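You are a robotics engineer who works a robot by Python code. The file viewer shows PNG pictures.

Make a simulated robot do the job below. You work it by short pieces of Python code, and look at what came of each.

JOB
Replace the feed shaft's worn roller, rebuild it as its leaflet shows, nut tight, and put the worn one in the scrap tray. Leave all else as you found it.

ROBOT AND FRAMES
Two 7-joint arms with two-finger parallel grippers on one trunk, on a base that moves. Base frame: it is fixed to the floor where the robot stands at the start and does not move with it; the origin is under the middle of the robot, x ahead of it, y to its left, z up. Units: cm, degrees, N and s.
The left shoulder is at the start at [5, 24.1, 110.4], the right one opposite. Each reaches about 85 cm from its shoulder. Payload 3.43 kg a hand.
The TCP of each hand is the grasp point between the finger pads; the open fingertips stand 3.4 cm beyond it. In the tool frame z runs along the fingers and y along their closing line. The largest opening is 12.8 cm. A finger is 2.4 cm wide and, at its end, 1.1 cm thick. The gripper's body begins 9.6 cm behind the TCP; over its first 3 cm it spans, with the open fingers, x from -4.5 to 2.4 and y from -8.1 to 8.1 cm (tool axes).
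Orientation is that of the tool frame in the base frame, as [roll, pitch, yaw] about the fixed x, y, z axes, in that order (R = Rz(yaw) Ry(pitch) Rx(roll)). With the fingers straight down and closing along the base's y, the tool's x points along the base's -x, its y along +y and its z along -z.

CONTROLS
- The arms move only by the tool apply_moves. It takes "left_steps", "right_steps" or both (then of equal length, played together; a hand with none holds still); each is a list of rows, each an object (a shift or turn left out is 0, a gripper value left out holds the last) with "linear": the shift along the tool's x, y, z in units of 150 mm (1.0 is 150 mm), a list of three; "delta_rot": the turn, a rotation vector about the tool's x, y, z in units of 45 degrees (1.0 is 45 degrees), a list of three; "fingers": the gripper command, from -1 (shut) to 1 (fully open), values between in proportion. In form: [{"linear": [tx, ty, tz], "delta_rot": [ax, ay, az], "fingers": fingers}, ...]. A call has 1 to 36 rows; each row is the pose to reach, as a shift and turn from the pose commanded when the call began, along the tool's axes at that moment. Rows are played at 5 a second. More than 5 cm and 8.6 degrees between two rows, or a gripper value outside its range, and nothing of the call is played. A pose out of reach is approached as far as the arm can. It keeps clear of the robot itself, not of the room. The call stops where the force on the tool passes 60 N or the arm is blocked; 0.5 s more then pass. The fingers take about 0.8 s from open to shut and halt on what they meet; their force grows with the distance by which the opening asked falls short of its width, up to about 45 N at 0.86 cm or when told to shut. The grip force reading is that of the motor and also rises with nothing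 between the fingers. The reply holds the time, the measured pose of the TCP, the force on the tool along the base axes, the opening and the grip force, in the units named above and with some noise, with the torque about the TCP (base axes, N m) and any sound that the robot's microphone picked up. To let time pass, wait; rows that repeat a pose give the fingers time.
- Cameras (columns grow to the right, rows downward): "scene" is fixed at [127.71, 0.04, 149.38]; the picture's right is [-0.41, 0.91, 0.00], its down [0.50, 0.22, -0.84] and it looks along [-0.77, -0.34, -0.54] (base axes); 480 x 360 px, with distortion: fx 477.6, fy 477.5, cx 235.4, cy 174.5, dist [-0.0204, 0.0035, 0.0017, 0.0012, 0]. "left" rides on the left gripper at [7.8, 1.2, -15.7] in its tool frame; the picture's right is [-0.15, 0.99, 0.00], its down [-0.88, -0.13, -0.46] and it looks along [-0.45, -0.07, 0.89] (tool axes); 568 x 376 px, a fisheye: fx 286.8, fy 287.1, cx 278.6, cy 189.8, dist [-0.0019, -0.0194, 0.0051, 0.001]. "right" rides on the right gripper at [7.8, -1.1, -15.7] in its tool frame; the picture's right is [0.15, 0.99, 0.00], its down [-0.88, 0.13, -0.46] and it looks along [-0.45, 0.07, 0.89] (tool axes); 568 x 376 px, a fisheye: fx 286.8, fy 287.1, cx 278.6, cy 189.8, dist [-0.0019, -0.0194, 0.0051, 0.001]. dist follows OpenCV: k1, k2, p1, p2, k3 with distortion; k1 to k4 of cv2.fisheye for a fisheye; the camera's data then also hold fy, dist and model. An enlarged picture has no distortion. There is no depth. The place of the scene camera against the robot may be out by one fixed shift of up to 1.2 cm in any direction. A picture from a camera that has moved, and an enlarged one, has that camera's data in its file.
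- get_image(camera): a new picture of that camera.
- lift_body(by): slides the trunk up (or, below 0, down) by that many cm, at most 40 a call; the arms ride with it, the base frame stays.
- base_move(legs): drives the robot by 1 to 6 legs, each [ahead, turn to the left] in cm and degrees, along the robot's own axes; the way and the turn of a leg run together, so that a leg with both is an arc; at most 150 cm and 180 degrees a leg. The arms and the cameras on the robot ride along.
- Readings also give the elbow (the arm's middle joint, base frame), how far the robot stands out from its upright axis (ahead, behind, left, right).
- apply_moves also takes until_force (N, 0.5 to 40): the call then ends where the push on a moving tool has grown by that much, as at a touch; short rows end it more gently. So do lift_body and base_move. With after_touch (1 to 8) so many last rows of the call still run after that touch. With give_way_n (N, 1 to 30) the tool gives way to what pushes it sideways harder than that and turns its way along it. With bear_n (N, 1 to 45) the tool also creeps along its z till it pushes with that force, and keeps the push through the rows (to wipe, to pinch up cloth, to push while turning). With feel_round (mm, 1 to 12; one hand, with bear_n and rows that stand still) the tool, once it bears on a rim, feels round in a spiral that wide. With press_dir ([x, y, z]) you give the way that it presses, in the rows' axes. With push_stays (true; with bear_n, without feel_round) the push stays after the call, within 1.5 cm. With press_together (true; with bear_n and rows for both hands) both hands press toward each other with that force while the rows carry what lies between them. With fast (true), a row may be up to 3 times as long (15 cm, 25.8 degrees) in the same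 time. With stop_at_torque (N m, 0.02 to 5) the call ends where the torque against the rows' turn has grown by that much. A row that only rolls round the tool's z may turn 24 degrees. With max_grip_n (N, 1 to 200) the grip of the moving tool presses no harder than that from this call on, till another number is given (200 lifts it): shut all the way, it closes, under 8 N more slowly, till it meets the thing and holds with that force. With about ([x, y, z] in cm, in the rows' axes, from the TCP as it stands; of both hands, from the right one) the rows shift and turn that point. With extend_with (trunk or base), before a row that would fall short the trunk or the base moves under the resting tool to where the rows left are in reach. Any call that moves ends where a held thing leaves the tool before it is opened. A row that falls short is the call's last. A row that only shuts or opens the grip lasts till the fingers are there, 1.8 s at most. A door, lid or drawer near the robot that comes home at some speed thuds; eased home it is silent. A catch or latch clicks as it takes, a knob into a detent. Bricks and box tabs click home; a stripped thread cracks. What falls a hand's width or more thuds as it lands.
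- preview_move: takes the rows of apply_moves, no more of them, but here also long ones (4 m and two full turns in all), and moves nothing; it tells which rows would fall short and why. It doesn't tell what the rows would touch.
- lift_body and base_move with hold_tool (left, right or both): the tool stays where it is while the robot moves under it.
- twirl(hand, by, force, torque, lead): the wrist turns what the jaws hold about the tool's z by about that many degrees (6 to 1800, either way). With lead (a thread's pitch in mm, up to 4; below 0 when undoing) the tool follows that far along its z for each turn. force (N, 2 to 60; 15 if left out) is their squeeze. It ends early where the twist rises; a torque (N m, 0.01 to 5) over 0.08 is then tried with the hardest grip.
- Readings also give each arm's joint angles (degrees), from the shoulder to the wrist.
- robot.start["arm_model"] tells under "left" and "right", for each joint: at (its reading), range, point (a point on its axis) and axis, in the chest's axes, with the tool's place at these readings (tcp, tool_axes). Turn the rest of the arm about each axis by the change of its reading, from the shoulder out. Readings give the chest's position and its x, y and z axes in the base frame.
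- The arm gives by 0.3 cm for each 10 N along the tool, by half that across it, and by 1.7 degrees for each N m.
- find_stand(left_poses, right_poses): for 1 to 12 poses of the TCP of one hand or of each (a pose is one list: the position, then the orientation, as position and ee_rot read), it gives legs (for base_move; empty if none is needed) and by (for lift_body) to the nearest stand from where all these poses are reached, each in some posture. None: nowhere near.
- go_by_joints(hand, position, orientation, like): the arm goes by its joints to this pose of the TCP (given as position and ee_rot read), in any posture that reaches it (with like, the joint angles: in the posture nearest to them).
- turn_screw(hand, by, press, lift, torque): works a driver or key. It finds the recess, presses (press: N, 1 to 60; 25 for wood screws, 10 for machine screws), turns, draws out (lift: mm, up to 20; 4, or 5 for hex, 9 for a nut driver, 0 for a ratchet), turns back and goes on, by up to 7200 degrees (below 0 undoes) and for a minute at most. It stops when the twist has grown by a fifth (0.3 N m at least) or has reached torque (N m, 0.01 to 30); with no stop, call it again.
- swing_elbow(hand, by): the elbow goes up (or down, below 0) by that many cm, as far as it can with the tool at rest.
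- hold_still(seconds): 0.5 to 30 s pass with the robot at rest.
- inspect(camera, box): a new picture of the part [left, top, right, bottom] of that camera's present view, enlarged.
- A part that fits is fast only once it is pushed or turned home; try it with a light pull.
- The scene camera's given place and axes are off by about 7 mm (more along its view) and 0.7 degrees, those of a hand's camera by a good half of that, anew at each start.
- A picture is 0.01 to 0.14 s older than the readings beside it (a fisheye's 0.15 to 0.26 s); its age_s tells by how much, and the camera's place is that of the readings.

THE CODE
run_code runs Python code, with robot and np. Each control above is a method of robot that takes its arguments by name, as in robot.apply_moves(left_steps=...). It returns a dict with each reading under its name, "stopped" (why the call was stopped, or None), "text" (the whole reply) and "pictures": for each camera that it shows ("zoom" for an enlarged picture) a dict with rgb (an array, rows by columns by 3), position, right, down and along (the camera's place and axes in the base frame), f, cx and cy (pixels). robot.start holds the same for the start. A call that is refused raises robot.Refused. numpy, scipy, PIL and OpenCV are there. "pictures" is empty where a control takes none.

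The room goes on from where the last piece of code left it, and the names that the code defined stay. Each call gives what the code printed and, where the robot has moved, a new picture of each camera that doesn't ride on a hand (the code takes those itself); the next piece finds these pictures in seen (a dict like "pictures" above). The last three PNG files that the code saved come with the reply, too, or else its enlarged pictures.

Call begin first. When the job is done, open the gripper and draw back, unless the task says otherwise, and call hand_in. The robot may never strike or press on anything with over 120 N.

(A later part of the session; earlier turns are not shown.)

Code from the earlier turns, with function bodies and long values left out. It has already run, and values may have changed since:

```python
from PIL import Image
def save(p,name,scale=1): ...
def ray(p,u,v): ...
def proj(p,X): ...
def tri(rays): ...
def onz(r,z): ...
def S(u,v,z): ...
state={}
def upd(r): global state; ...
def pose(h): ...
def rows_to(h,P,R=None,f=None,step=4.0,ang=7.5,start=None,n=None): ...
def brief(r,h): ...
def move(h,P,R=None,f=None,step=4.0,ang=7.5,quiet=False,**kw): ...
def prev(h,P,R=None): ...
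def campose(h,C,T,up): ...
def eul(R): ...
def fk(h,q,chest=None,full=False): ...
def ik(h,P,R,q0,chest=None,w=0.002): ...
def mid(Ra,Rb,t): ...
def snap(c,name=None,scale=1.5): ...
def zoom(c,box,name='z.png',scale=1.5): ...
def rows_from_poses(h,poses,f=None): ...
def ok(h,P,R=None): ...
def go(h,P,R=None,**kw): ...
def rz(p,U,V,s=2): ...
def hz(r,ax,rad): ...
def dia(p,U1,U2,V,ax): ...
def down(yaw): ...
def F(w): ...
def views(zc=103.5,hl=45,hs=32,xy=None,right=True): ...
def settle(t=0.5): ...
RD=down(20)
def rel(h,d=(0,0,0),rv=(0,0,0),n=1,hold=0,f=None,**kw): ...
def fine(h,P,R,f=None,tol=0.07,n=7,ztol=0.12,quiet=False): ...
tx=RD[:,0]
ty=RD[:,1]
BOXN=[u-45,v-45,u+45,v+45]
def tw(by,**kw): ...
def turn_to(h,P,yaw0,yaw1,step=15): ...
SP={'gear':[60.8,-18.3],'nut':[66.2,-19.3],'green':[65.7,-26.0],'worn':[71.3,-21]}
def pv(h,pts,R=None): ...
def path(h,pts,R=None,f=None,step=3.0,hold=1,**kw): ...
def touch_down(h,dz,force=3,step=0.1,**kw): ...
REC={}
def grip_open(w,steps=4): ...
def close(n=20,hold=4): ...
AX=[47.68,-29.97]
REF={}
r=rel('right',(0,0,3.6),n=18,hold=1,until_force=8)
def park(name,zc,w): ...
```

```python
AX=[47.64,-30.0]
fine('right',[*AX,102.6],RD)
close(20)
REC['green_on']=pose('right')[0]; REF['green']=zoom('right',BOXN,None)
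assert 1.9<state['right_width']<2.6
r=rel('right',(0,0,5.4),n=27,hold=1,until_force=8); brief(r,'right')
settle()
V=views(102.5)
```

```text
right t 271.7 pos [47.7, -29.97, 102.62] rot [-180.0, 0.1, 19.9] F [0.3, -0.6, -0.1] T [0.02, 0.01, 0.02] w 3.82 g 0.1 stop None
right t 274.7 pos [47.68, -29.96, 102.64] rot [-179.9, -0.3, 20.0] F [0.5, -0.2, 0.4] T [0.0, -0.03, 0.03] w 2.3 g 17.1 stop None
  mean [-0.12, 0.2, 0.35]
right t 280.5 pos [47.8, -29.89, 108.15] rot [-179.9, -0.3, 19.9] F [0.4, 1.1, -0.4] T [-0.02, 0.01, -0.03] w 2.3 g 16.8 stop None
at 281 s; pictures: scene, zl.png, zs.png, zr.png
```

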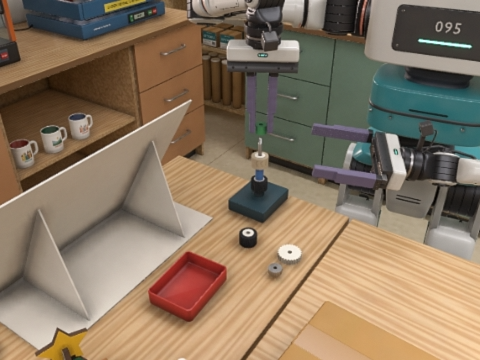

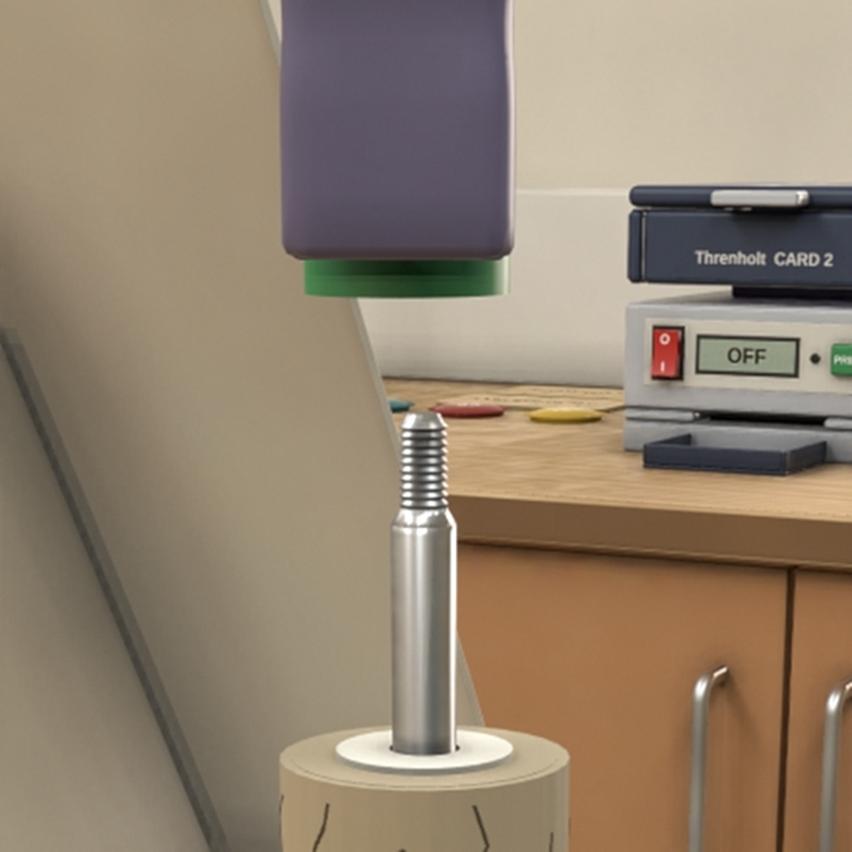

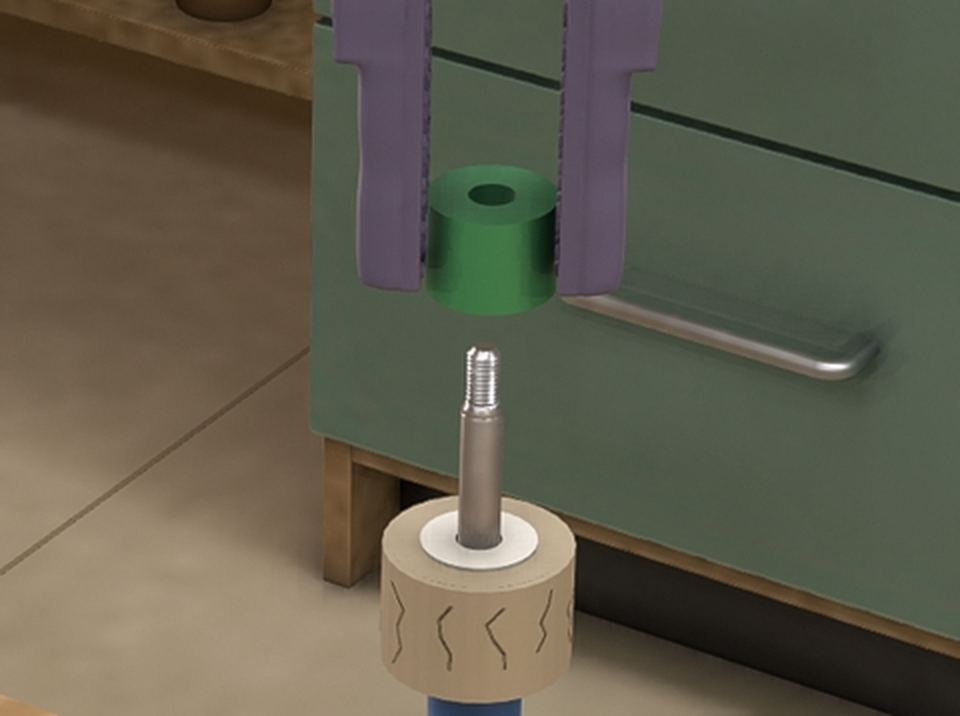

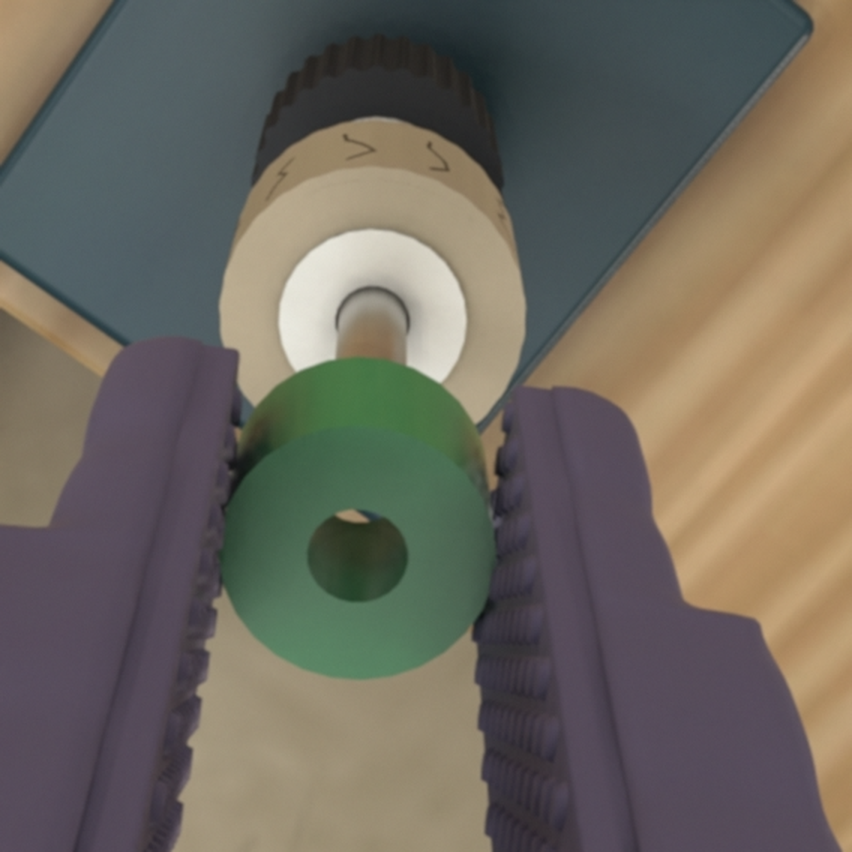

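```python
SP['green']=[65.9,-25.3]
park('green',85.97+3.87,3.8)
path('right',[[*SP['green'],102],[60,-24,108.5],[*AX,108.5]],RD,f=F(5.2))
fine('right',[*AX,102.7],RD)
V=views(99.5,right=False)
```

```text
right t 284.1 pos [65.89, -25.38, 92.14] rot [-179.9, 0.2, 20.1] F [0.2, -0.8, 0.0] T [-0.01, 0.01, 0.02] w 2.3 g 17.1 stop None
   q [82.7, 35.3, -86.9, 69.3, -95.0, 86.9, 14.0] elbow [40.27, -39.8, 117.73]
right t 286.0 pos [65.9, -25.29, 90.35] rot [-179.9, -0.2, 20.1] F [0.4, 0.1, 0.5] T [0.0, -0.02, 0.0] w 2.3 g 16.9 stop None
right t 288.2 pos [65.93, -25.38, 89.77] rot [-179.9, -0.2, 20.0] F [0.2, -0.7, -0.1] T [0.0, -0.03, -0.01] w 2.3 g 17.0 stop stopped in row 9 (right hand): the force on the tool changed by as much as was asked; the commanded pose now lies on the row's line, as far along as the tool got
green [ 65.94 -25.37  89.77] [-0.3, 0.13, 0.23]
right t 290.8 pos [65.86, -25.28, 89.85] rot [179.8, 0.3, 20.0] F [0.5, 1.2, -1.1] T [-0.03, 0.01, -0.02] w 3.8 g 0.1 stop None
right t 292.2 pos [66.0, -25.22, 93.79] rot [179.8, -0.1, 20.0] F [0.3, 0.4, 0.1] T [-0.02, -0.01, -0.03] w 3.8 g 0.0 stop None
   q [84.1, 35.9, -86.2, 70.6, -94.8, 88.6, 14.7] elbow [39.98, -40.72, 118.28]
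right t 295.0 pos [47.43, -30.19, 108.37] rot [-179.6, -0.2, 19.9] F [-0.3, -0.7, -0.1] T [-0.01, 0.02, 0.0] w 5.19 g 0.0 stop None
   q [95.6, 65.9, -74.7, 115.8, -78.5, 106.9, 32.0] elbow [28.14, -51.39, 122.85]
right t 299.9 pos [47.64, -29.94, 102.78] rot [179.8, 0.0, 20.0] F [-0.5, 0.4, 0.8] T [0.01, -0.04, -0.02] w 5.19 g 0.0 stop None
at 300 s; pictures: scene, z1.png, zl.png, zs.png
```

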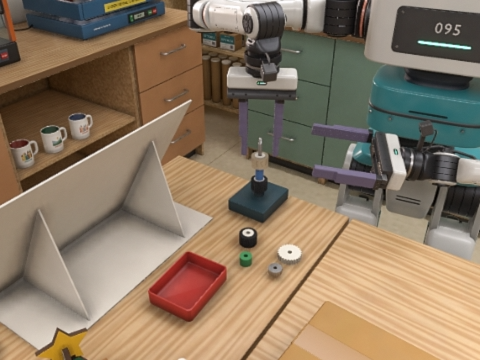

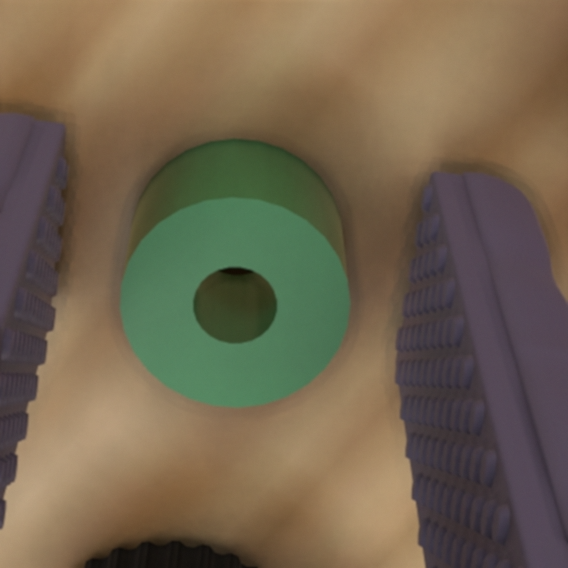

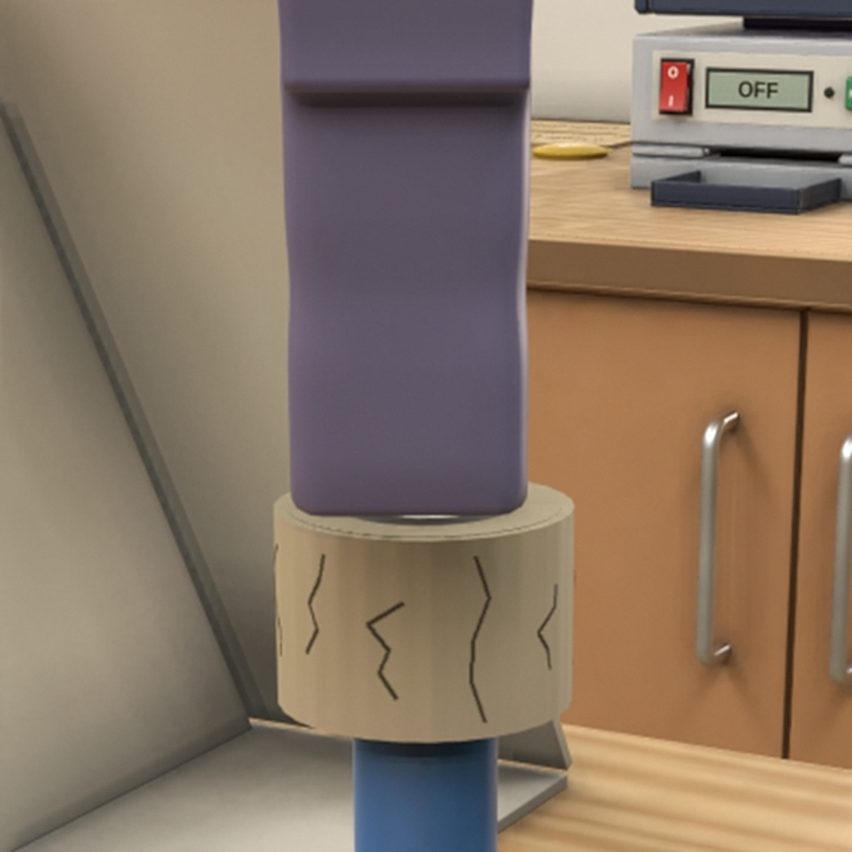

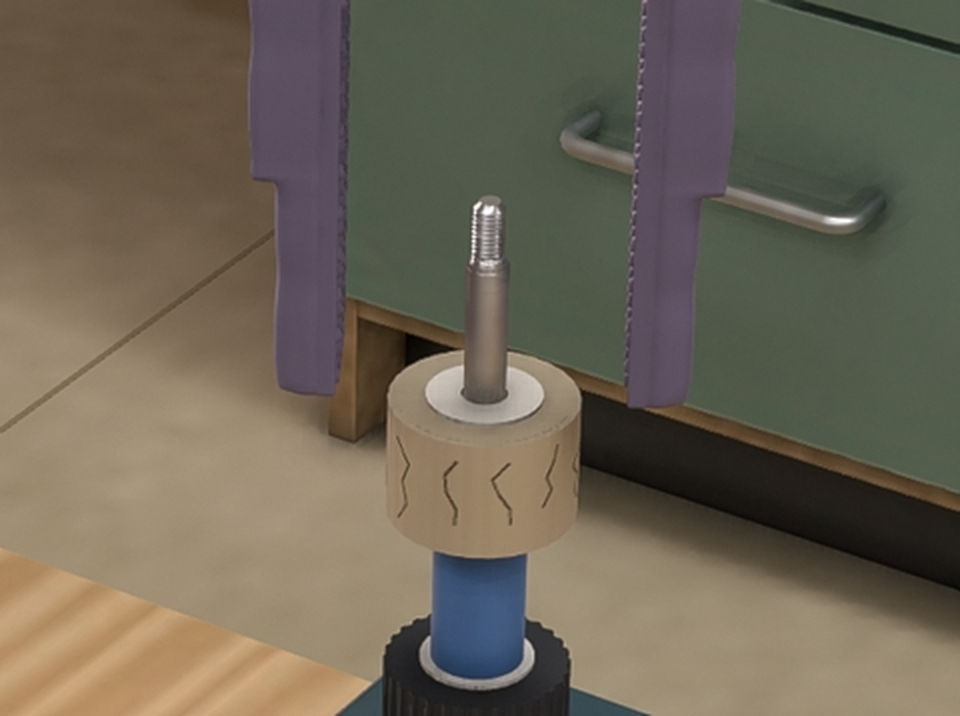

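```python
AX=[47.54,-30.0]
fine('right',[*AX,100.2],RD)
V=views(98.5,right=False)
```

```text
right t 301.2 pos [47.6, -29.97, 100.1] rot [179.8, 0.0, 20.0] F [-0.2, 0.8, 0.2] T [0.0, 0.03, -0.01] w 5.19 g 0.0 stop None
at 301 s; pictures: scene, zl.png, zs.png
```

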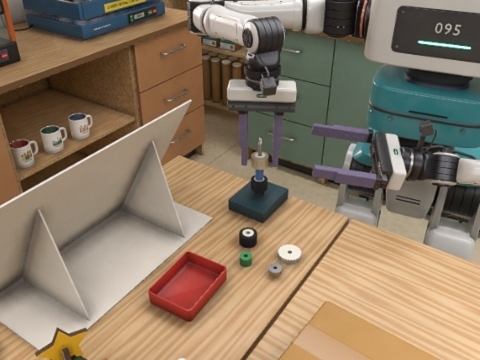

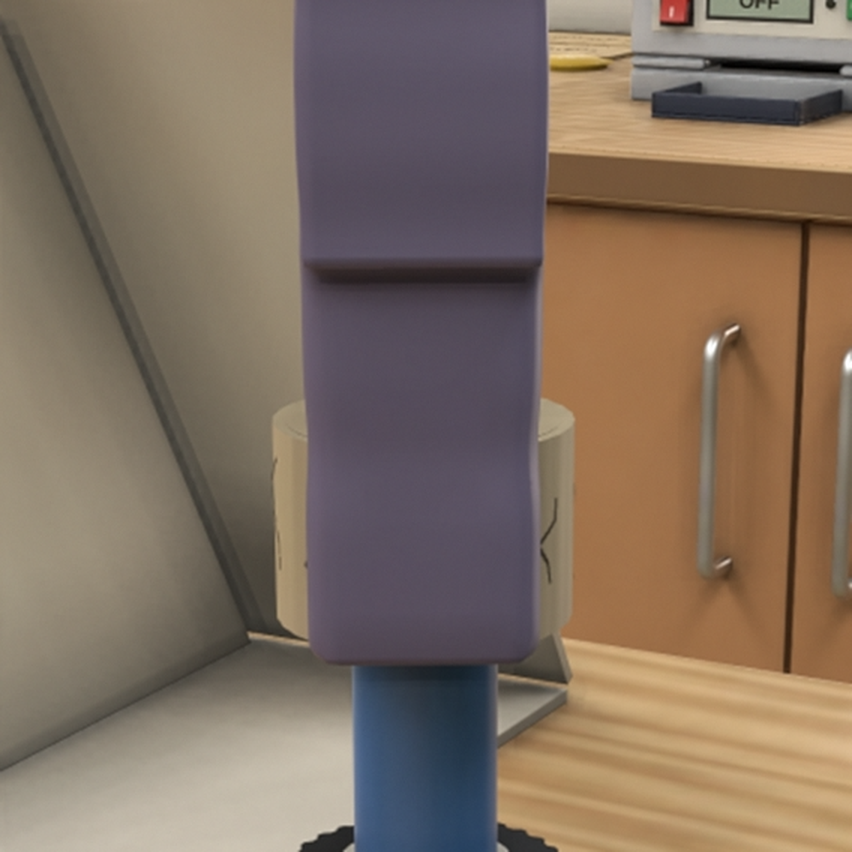

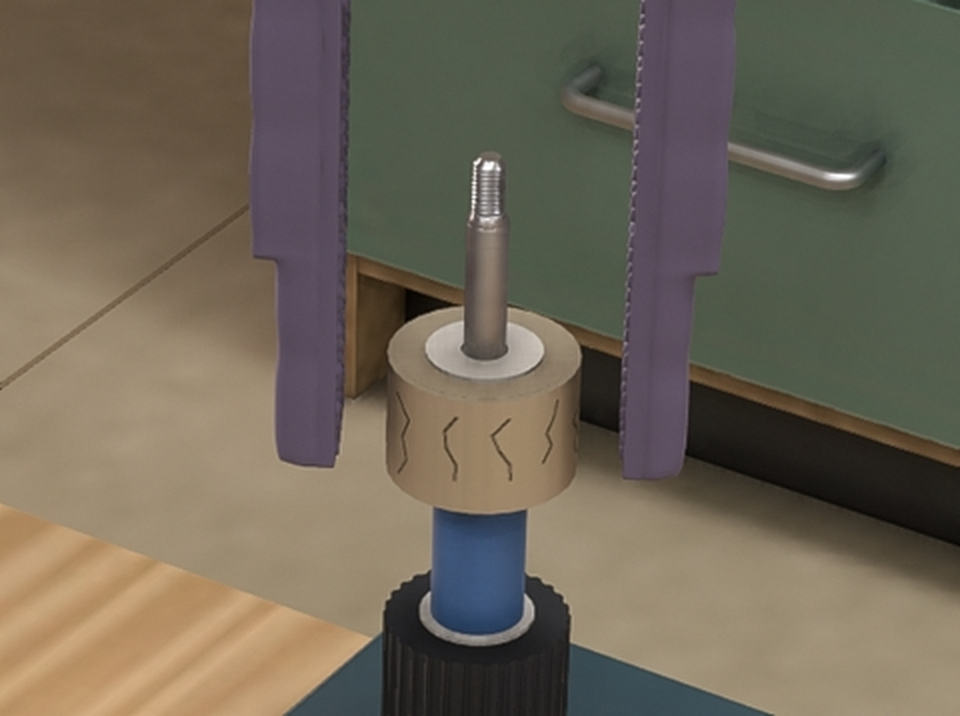

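```python
AX=[47.6,-29.97]
close(20)
REC['worn_on']=pose('right')[0]; REF['worn']=zoom('right',BOXN,None)
assert 3.1<state['right_width']<3.8
r=rel('right',(0,0,7.8),n=35,hold=1,until_force=10); brief(r,'right')
settle()
V=views(102.5)
```

```text
right t 304.2 pos [47.6, -29.97, 100.11] rot [179.8, 0.0, 20.0] F [0.2, 0.2, 0.1] T [-0.03, 0.03, 0.02] w 3.51 g 15.7 stop None
  mean [0.1, -0.09, 0.11]
right t 311.9 pos [47.57, -30.19, 107.96] rot [-179.9, 0.0, 20.0] F [0.2, 0.0, -0.4] T [0.0, -0.01, 0.0] w 3.51 g 16.5 stop None
at 312 s; pictures: scene, zl.png, zs.png, zr.png
```

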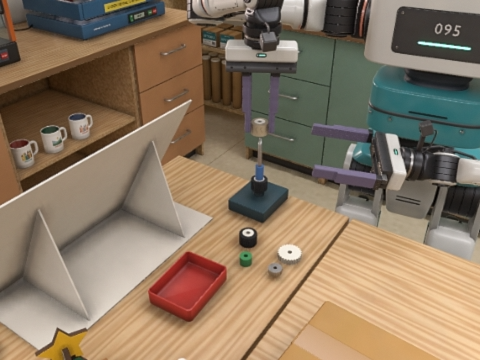

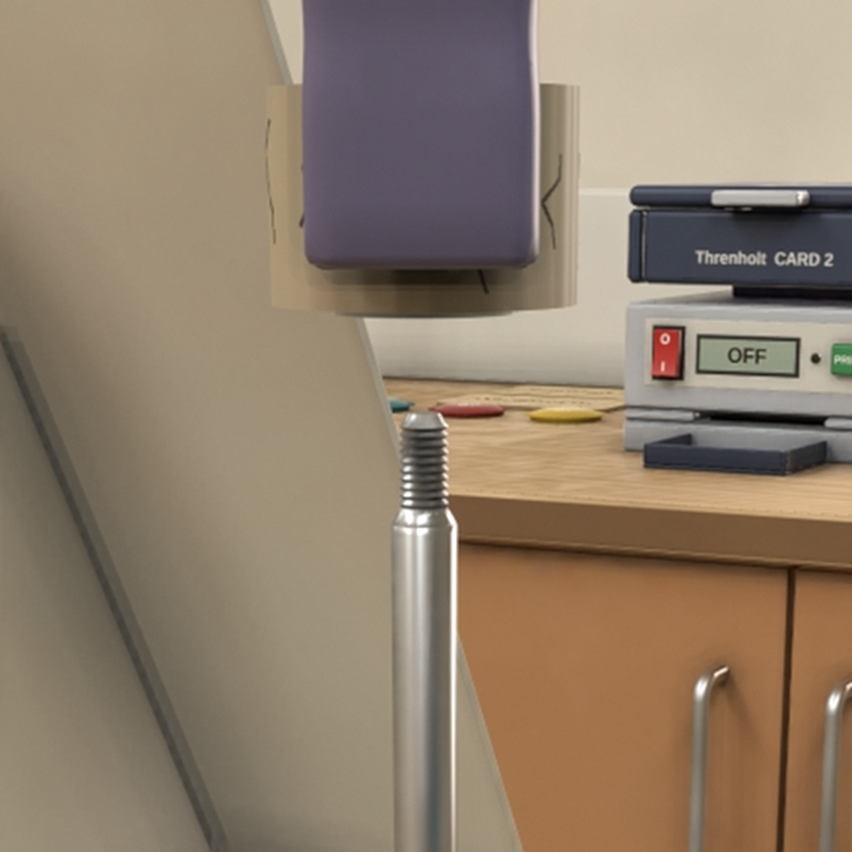

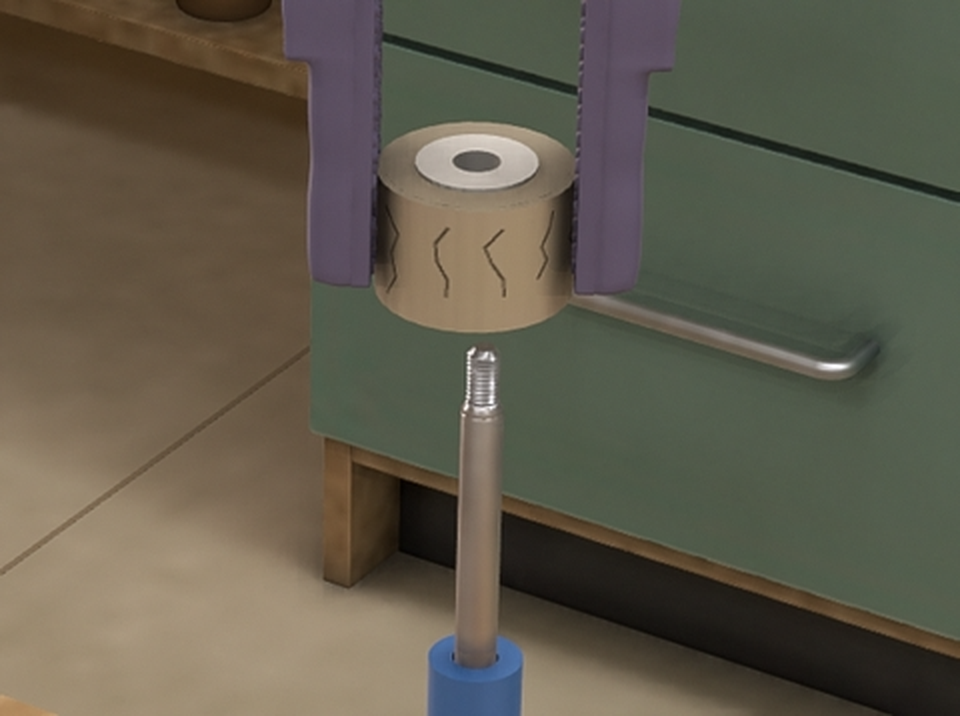

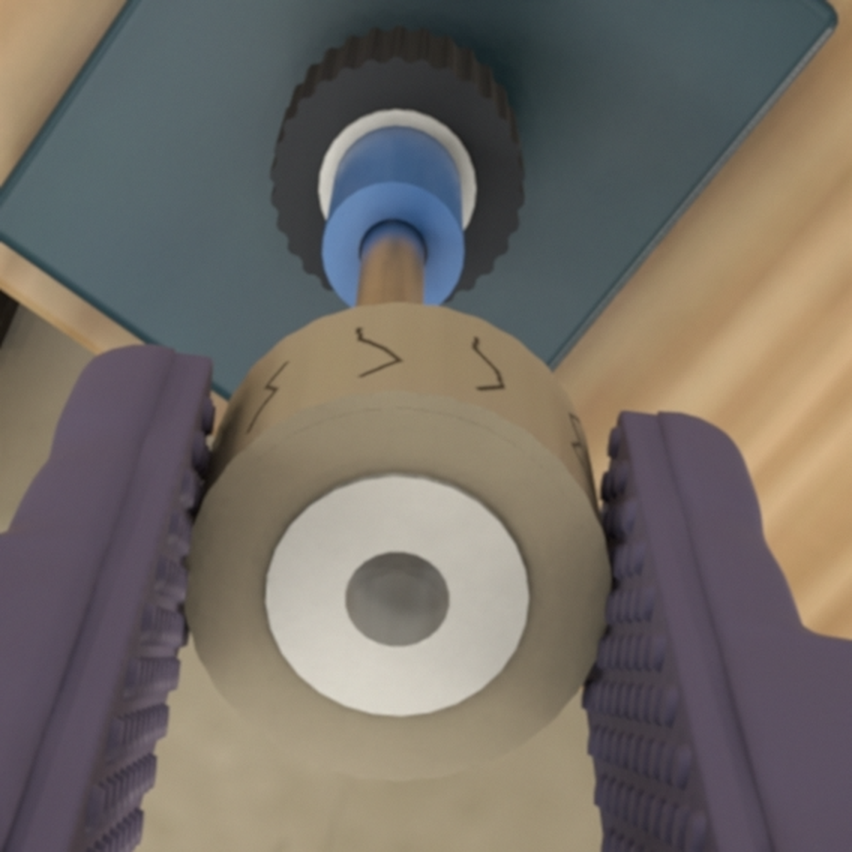

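```python
SP['worn']=[71.4,-20.5]
park('worn',85.97+3.92,5.0)
REF['worn_open']=Image.open('z1.png').copy()
settle(); pw=pose('right')[0]; zw=zoom('right',[BOXN[0],BOXN[1]-25,BOXN[2],BOXN[3]-25],'z2.png',1.5); print(pw)
NR=[60.4,-27.0]
path('right',[[*SP['worn'],95],[*NR,95]],RD,f=F(5.4))
fine('right',[*NR,93.9],RD)
settle(); pn=pose('right')[0]; zn=zoom('right',[BOXN[0],BOXN[1]-25,BOXN[2],BOXN[3]-25],'z3.png',1.5); print(pn,state['right_elbow'])
```

```text
right t 316.1 pos [71.61, -20.47, 92.08] rot [-179.9, 0.0, 20.0] F [0.2, -0.6, -0.4] T [0.02, -0.03, 0.0] w 3.51 g 17.1 stop None
   q [83.7, 18.1, -86.0, 44.2, -95.7, 87.1, 6.0] elbow [43.94, -31.98, 117.19]
right t 317.8 pos [71.39, -20.49, 90.48] rot [-179.9, 0.0, 20.0] F [0.5, 0.4, 0.1] T [0.0, 0.0, 0.01] w 3.51 g 16.4 stop None
right t 320.1 pos [71.52, -20.53, 90.0] rot [-179.9, 0.0, 20.0] F [0.4, 0.0, 0.7] T [-0.04, -0.02, 0.01] w 3.51 g 17.2 stop stopped in row 9 (right hand): the force on the tool changed by as much as was asked; the commanded pose now lies on the row's line, as far along as the tool got
worn [ 71.52 -20.53  90.  ] [0.12, -0.08, 0.08]
right t 322.6 pos [71.53, -20.53, 90.0] rot [-179.9, 0.0, 20.0] F [0.7, 0.5, 0.6] T [0.0, 0.02, 0.0] w 5.0 g 0.0 stop None
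right t 324.1 pos [71.19, -20.38, 93.79] rot [-179.9, 0.0, 20.0] F [-0.5, -0.1, -0.5] T [0.05, -0.01, 0.0] w 5.0 g 0.0 stop None
   q [85.2, 19.0, -85.6, 46.4, -95.2, 88.9, 7.3] elbow [43.63, -32.23, 118.25]
[ 71.2  -20.38  93.77]
right t 326.3 pos [60.23, -27.04, 94.97] rot [179.5, -0.1, 20.0] F [0.5, 0.0, -0.2] T [0.01, -0.01, 0.02] w 5.41 g 0.0 stop None
   q [83.9, 46.6, -84.7, 88.7, -94.7, 90.9, 21.9] elbow [36.5, -45.31, 118.27]
right t 331.6 pos [60.44, -26.97, 93.8] rot [-180.0, 0.0, 20.0] F [-0.1, -0.6, -0.3] T [0.0, -0.06, 0.0] w 5.41 g 0.1 stop None
[ 60.44 -26.97  93.8 ] [36.57, -45.32, 117.65]
at 332 s; pictures: scene, z1.png, z2.png, z3.png
```

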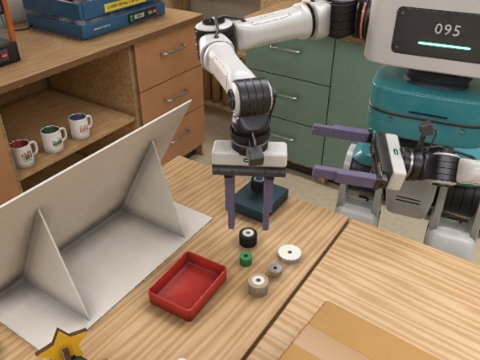

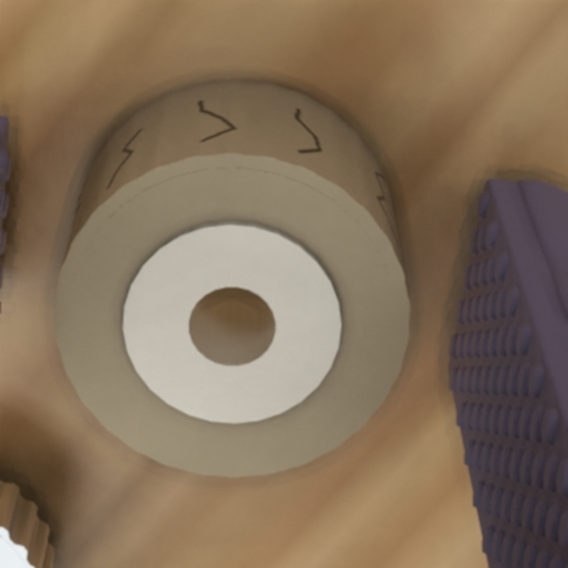

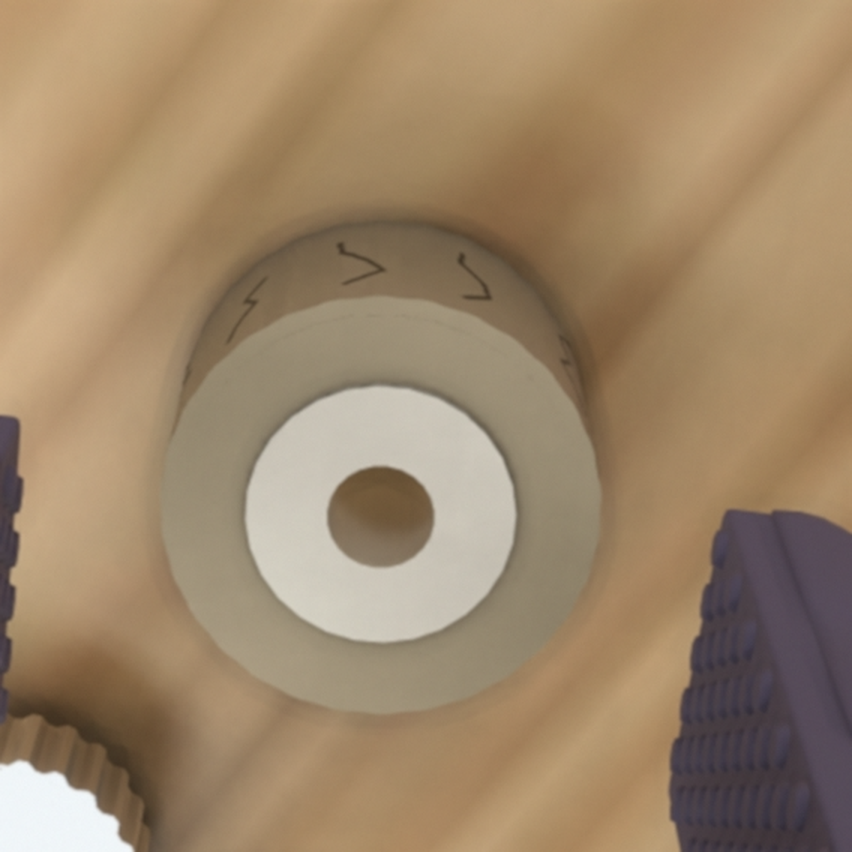

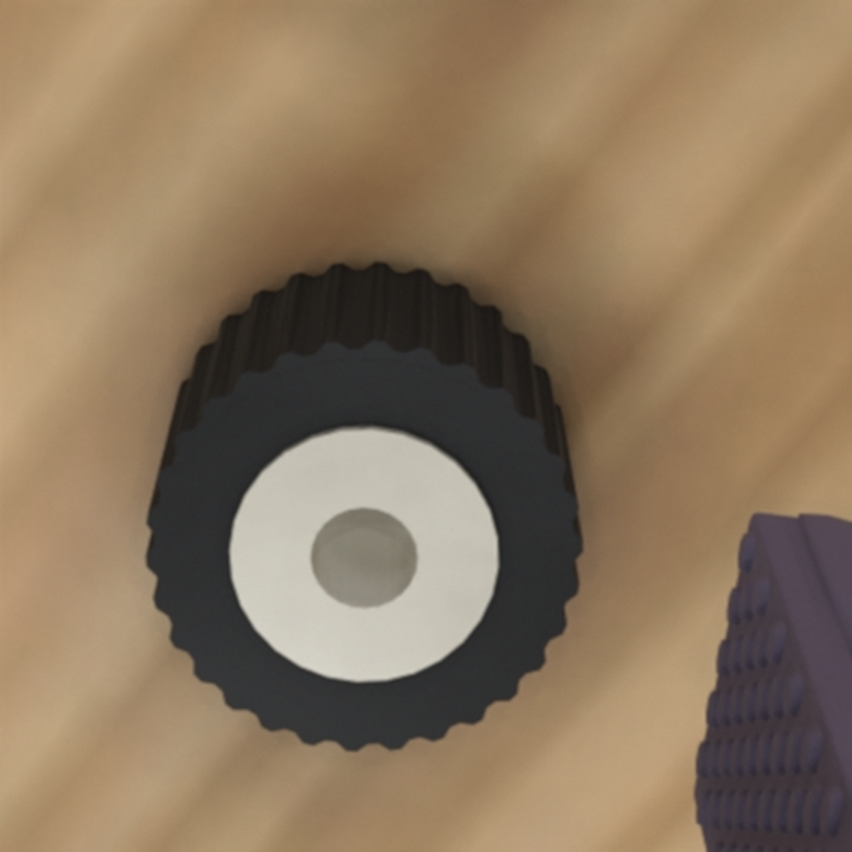

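```python
a=onz(rz(zw,381,516,1.5),88.5); b=onz(rz(zn,364,557,1.5),88.5); print(a,b)
NRc=REC['worn'][:2]+(b-a)[:2]; print(NRc)
fine('right',[*NRc,93.0],RD)
path('right',[[*NRc,90.0]],RD,step=0.4,until_force=4)
fine('right',[*NRc,90.0],RD)
z=zoom('right',BOXN,'z1.png',1)
```

```text
[ 71.16 -19.98  88.5 ] [ 60.15 -26.63  88.5 ]
[ 60.51 -27.18]
right t 333.9 pos [60.45, -27.22, 93.06] rot [-180.0, -0.1, 20.0] F [-0.9, -0.1, 0.1] T [0.01, -0.01, 0.04] w 5.41 g 0.0 stop None
right t 336.0 pos [60.53, -27.15, 89.79] rot [-180.0, 0.0, 20.0] F [0.5, 0.7, -0.1] T [-0.01, -0.02, -0.03] w 5.41 g 0.0 stop None
   q [78.8, 45.8, -86.2, 86.1, -97.5, 85.3, 20.4] elbow [36.57, -44.71, 116.06]
right t 337.4 pos [60.53, -27.15, 90.06] rot [-180.0, 0.0, 20.0] F [0.2, 0.2, 0.5] T [0.0, 0.0, -0.01] w 5.41 g 0.0 stop None
at 337 s; pictures: scene, z1.png
```

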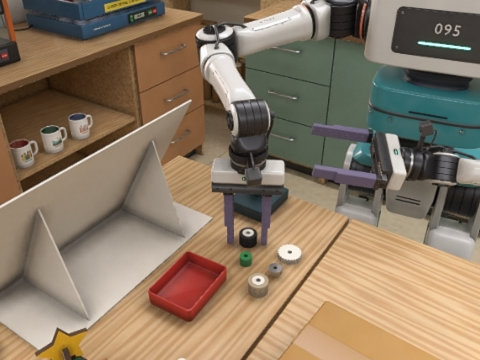

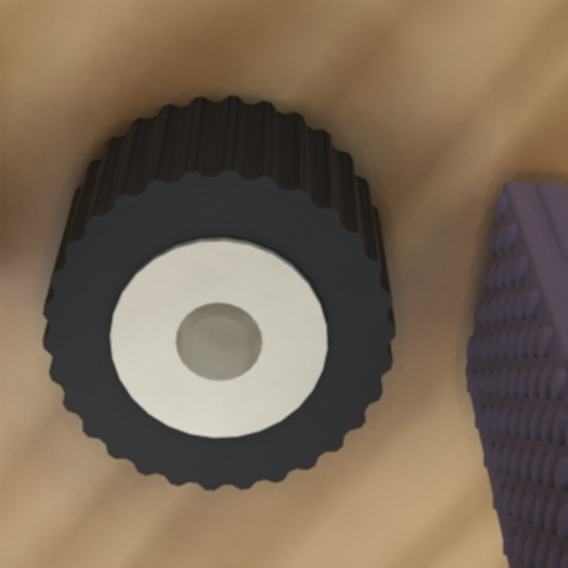

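```python
rel('right',-0.17*tx-0.11*ty,hold=2); brief(state,'right')
z=zoom('right',BOXN,'z1.png',1)
close(20)
z=zoom('right',BOXN,'z2.png',1)
```

```text
right t 338.1 pos [60.4, -27.21, 89.94] rot [-180.0, 0.0, 19.9] F [-0.3, 0.6, -0.7] T [0.05, 0.01, -0.02] w 5.41 g 0.1 stop None
right t 341.5 pos [60.39, -27.21, 89.93] rot [-180.0, 0.0, 19.9] F [-0.2, 0.4, -0.1] T [-0.02, 0.05, 0.02] w 3.4 g 16.6 stop None
  mean [-0.23, 0.18, -0.1]
at 342 s; pictures: scene, z1.png, z2.png
```

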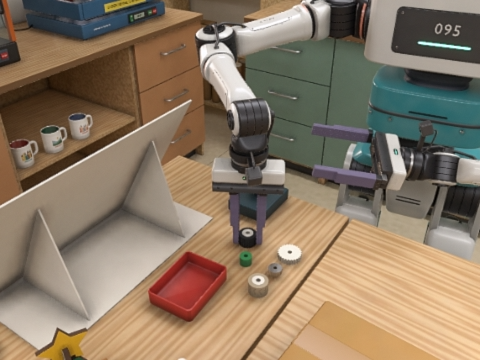

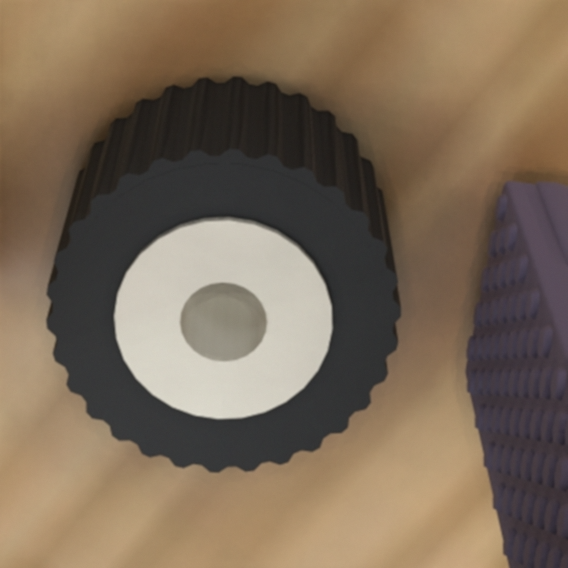

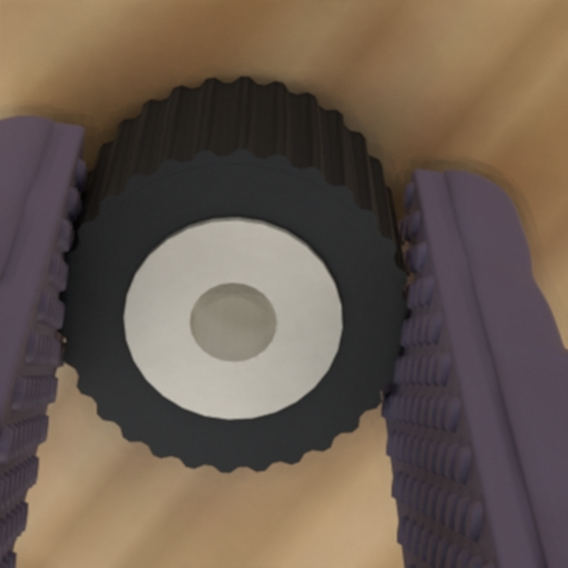

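```python
def to_shaft(zc):
    p=pose('right')[0]
    path('right',[[p[0],p[1],p[2]+3]],RD,step=0.75)
    path('right',[[p[0],p[1],103],[59,-26,108.6],[*AX,108.6]],RD)
    fine('right',[*AX,zc],RD)
to_shaft(107.45)
V=views(103)
```

```text
right t 342.7 pos [60.39, -27.06, 93.11] rot [-180.0, 0.0, 19.9] F [0.2, 0.2, -0.1] T [0.05, 0.0, 0.02] w 3.4 g 16.5 stop None
   q [81.6, 46.5, -84.6, 87.5, -95.8, 89.0, 20.9] elbow [36.29, -45.08, 117.1]
right t 345.5 pos [47.69, -30.09, 108.53] rot [-179.9, 0.3, 20.4] F [-0.3, 0.0, -0.8] T [-0.04, 0.0, -0.01] w 3.4 g 16.5 stop None
   q [98.5, 65.1, -78.0, 114.9, -78.0, 106.5, 31.5] elbow [28.54, -51.4, 123.49]
right t 346.6 pos [47.58, -29.91, 107.53] rot [180.0, -0.1, 19.9] F [0.3, -0.7, -0.1] T [0.0, 0.0, 0.0] w 3.4 g 16.1 stop None
at 347 s; pictures: scene, zl.png, zs.png, zr.png
```

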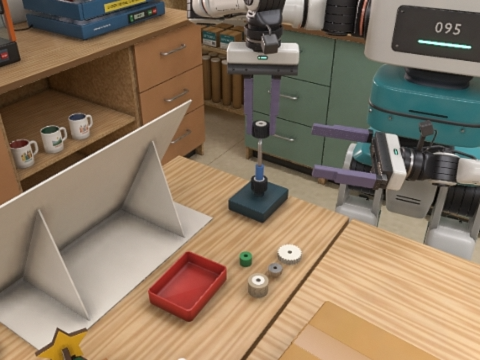

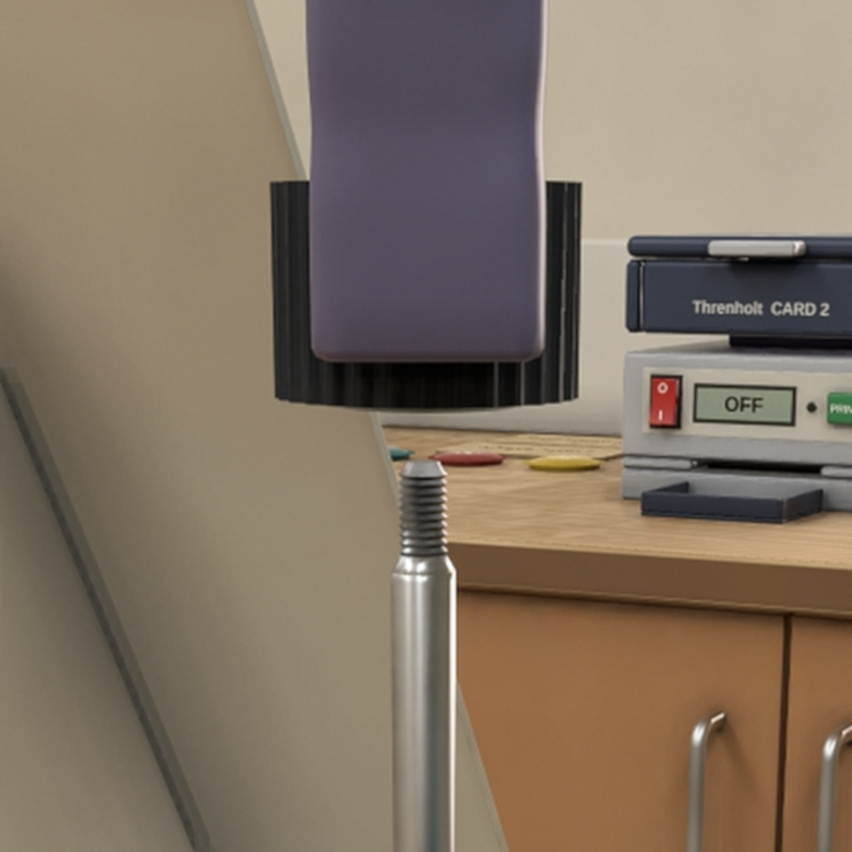

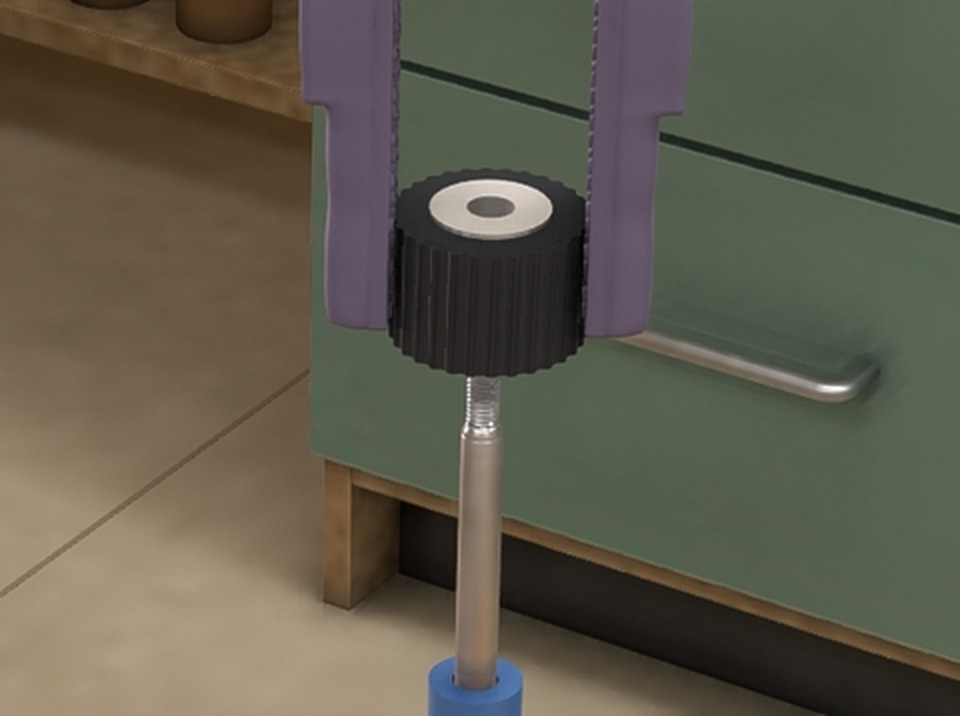

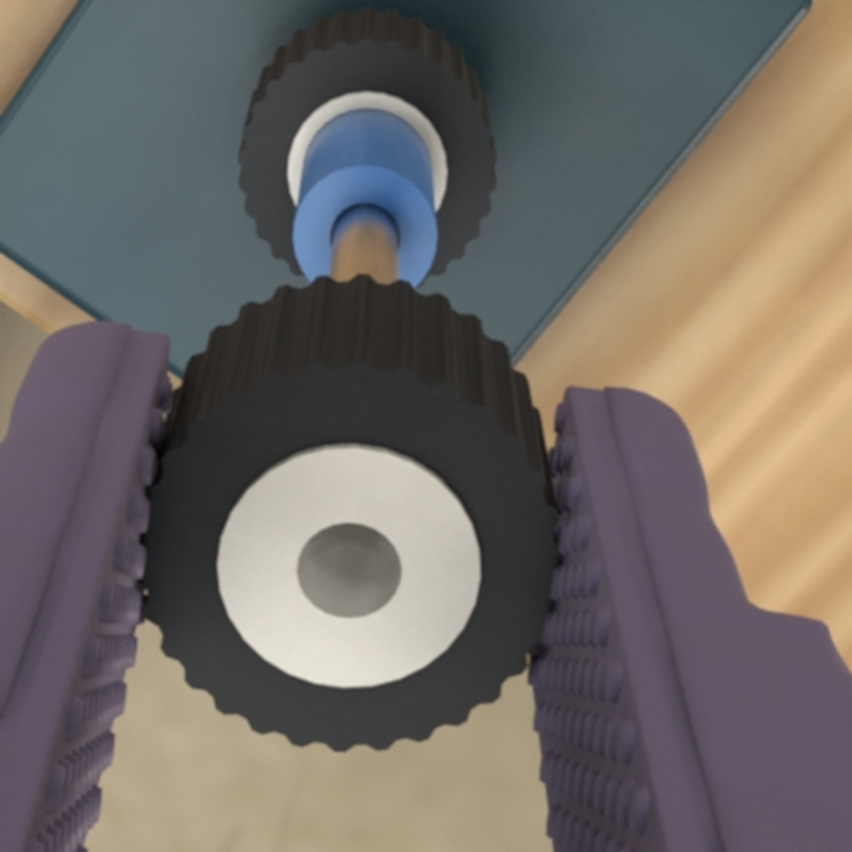

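```python
r=rel('right',np.array([0,0,-3.0])+0.03*tx+0.05*ty,n=20,until_force=5); brief(r,'right')
settle(); brief(state,'right'); print(state['right_mean force'])
V=views(101.5,right=False); z=zoom('right',BOXN,'z1.png',1)
```

```text
right t 350.9 pos [47.45, -30.02, 104.55] rot [180.0, -0.2, 19.8] F [1.2, 1.5, 1.4] T [0.04, 0.02, -0.01] w 3.4 g 16.3 stop None
right t 351.4 pos [47.45, -30.02, 104.55] rot [180.0, -0.1, 19.8] F [-0.3, 0.0, -1.2] T [0.0, 0.02, 0.01] w 3.4 g 16.6 stop None
[-0.25, 1.02, 0.0]
at 351 s; pictures: scene, zl.png, zs.png, z1.png
```

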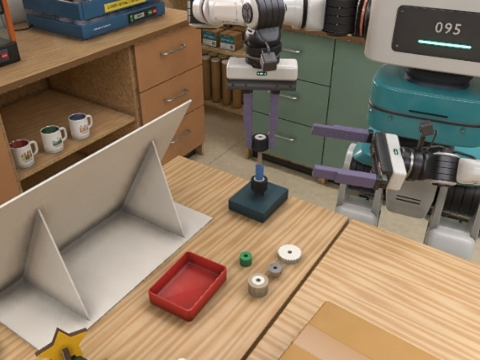

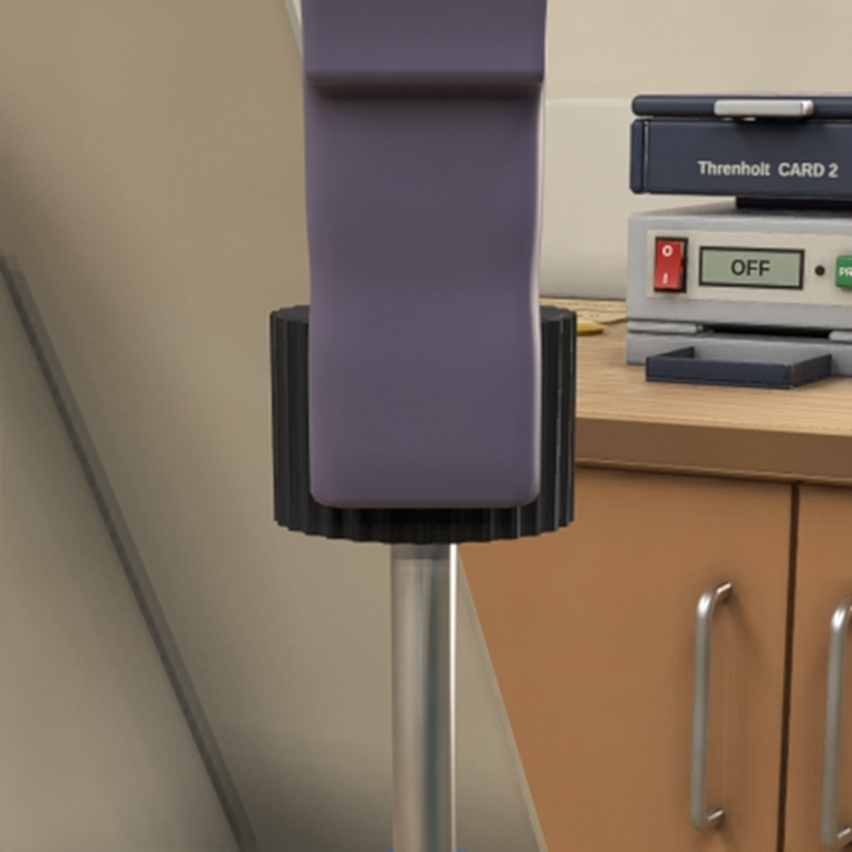

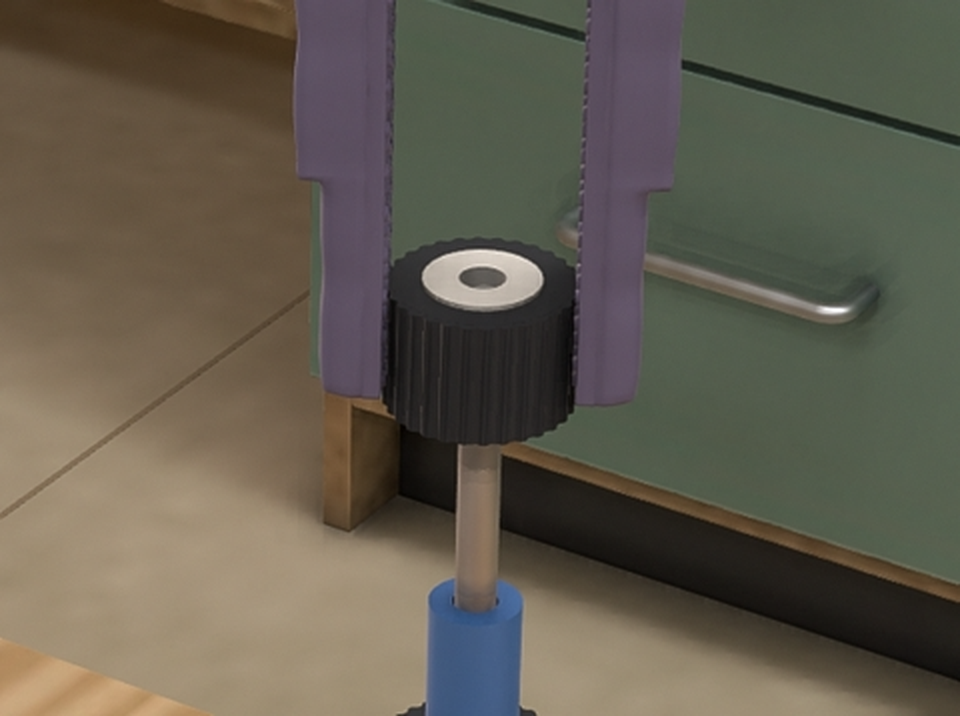

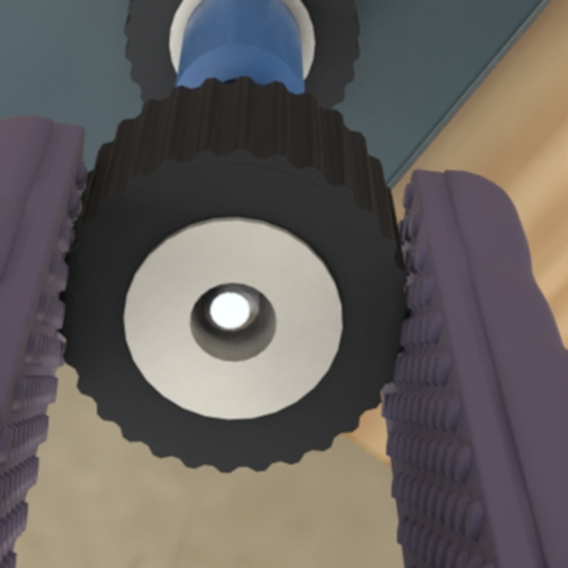

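```python
r=rel('right',np.array([0.05,0.04,-3.9]),n=20,until_force=6); brief(r,'right')
if not r['stopped']:
    r=touch_down('right',1.0,force=4)
settle(); brief(state,'right'); print(state['right_mean force'],REC['worn_on'])
V=views(98.5,right=False); z=zoom('right',BOXN,'z1.png',1)
```

```text
right t 355.8 pos [47.64, -29.93, 100.75] rot [-179.9, 0.0, 19.9] F [-2.3, 0.5, 2.7] T [-0.02, 0.09, -0.01] w 3.4 g 16.9 stop None
right t 357.8 pos [47.6, -30.01, 100.34] rot [180.0, -0.1, 19.8] F [0.1, -0.1, -0.3] T [0.02, 0.0, -0.01] w 3.4 g 16.8 stop stopped in row 8 (right hand): the force on the tool changed by as much as was asked; the commanded pose now lies on the row's line, as far along as the tool got
right t 358.3 pos [47.6, -30.01, 100.34] rot [180.0, -0.1, 19.8] F [0.3, 0.3, 0.6] T [-0.03, 0.04, 0.04] w 3.4 g 16.8 stop None
[-0.11, 0.1, -0.28] [ 47.6  -29.97 100.11]
at 358 s; pictures: scene, zl.png, zs.png, z1.png
```

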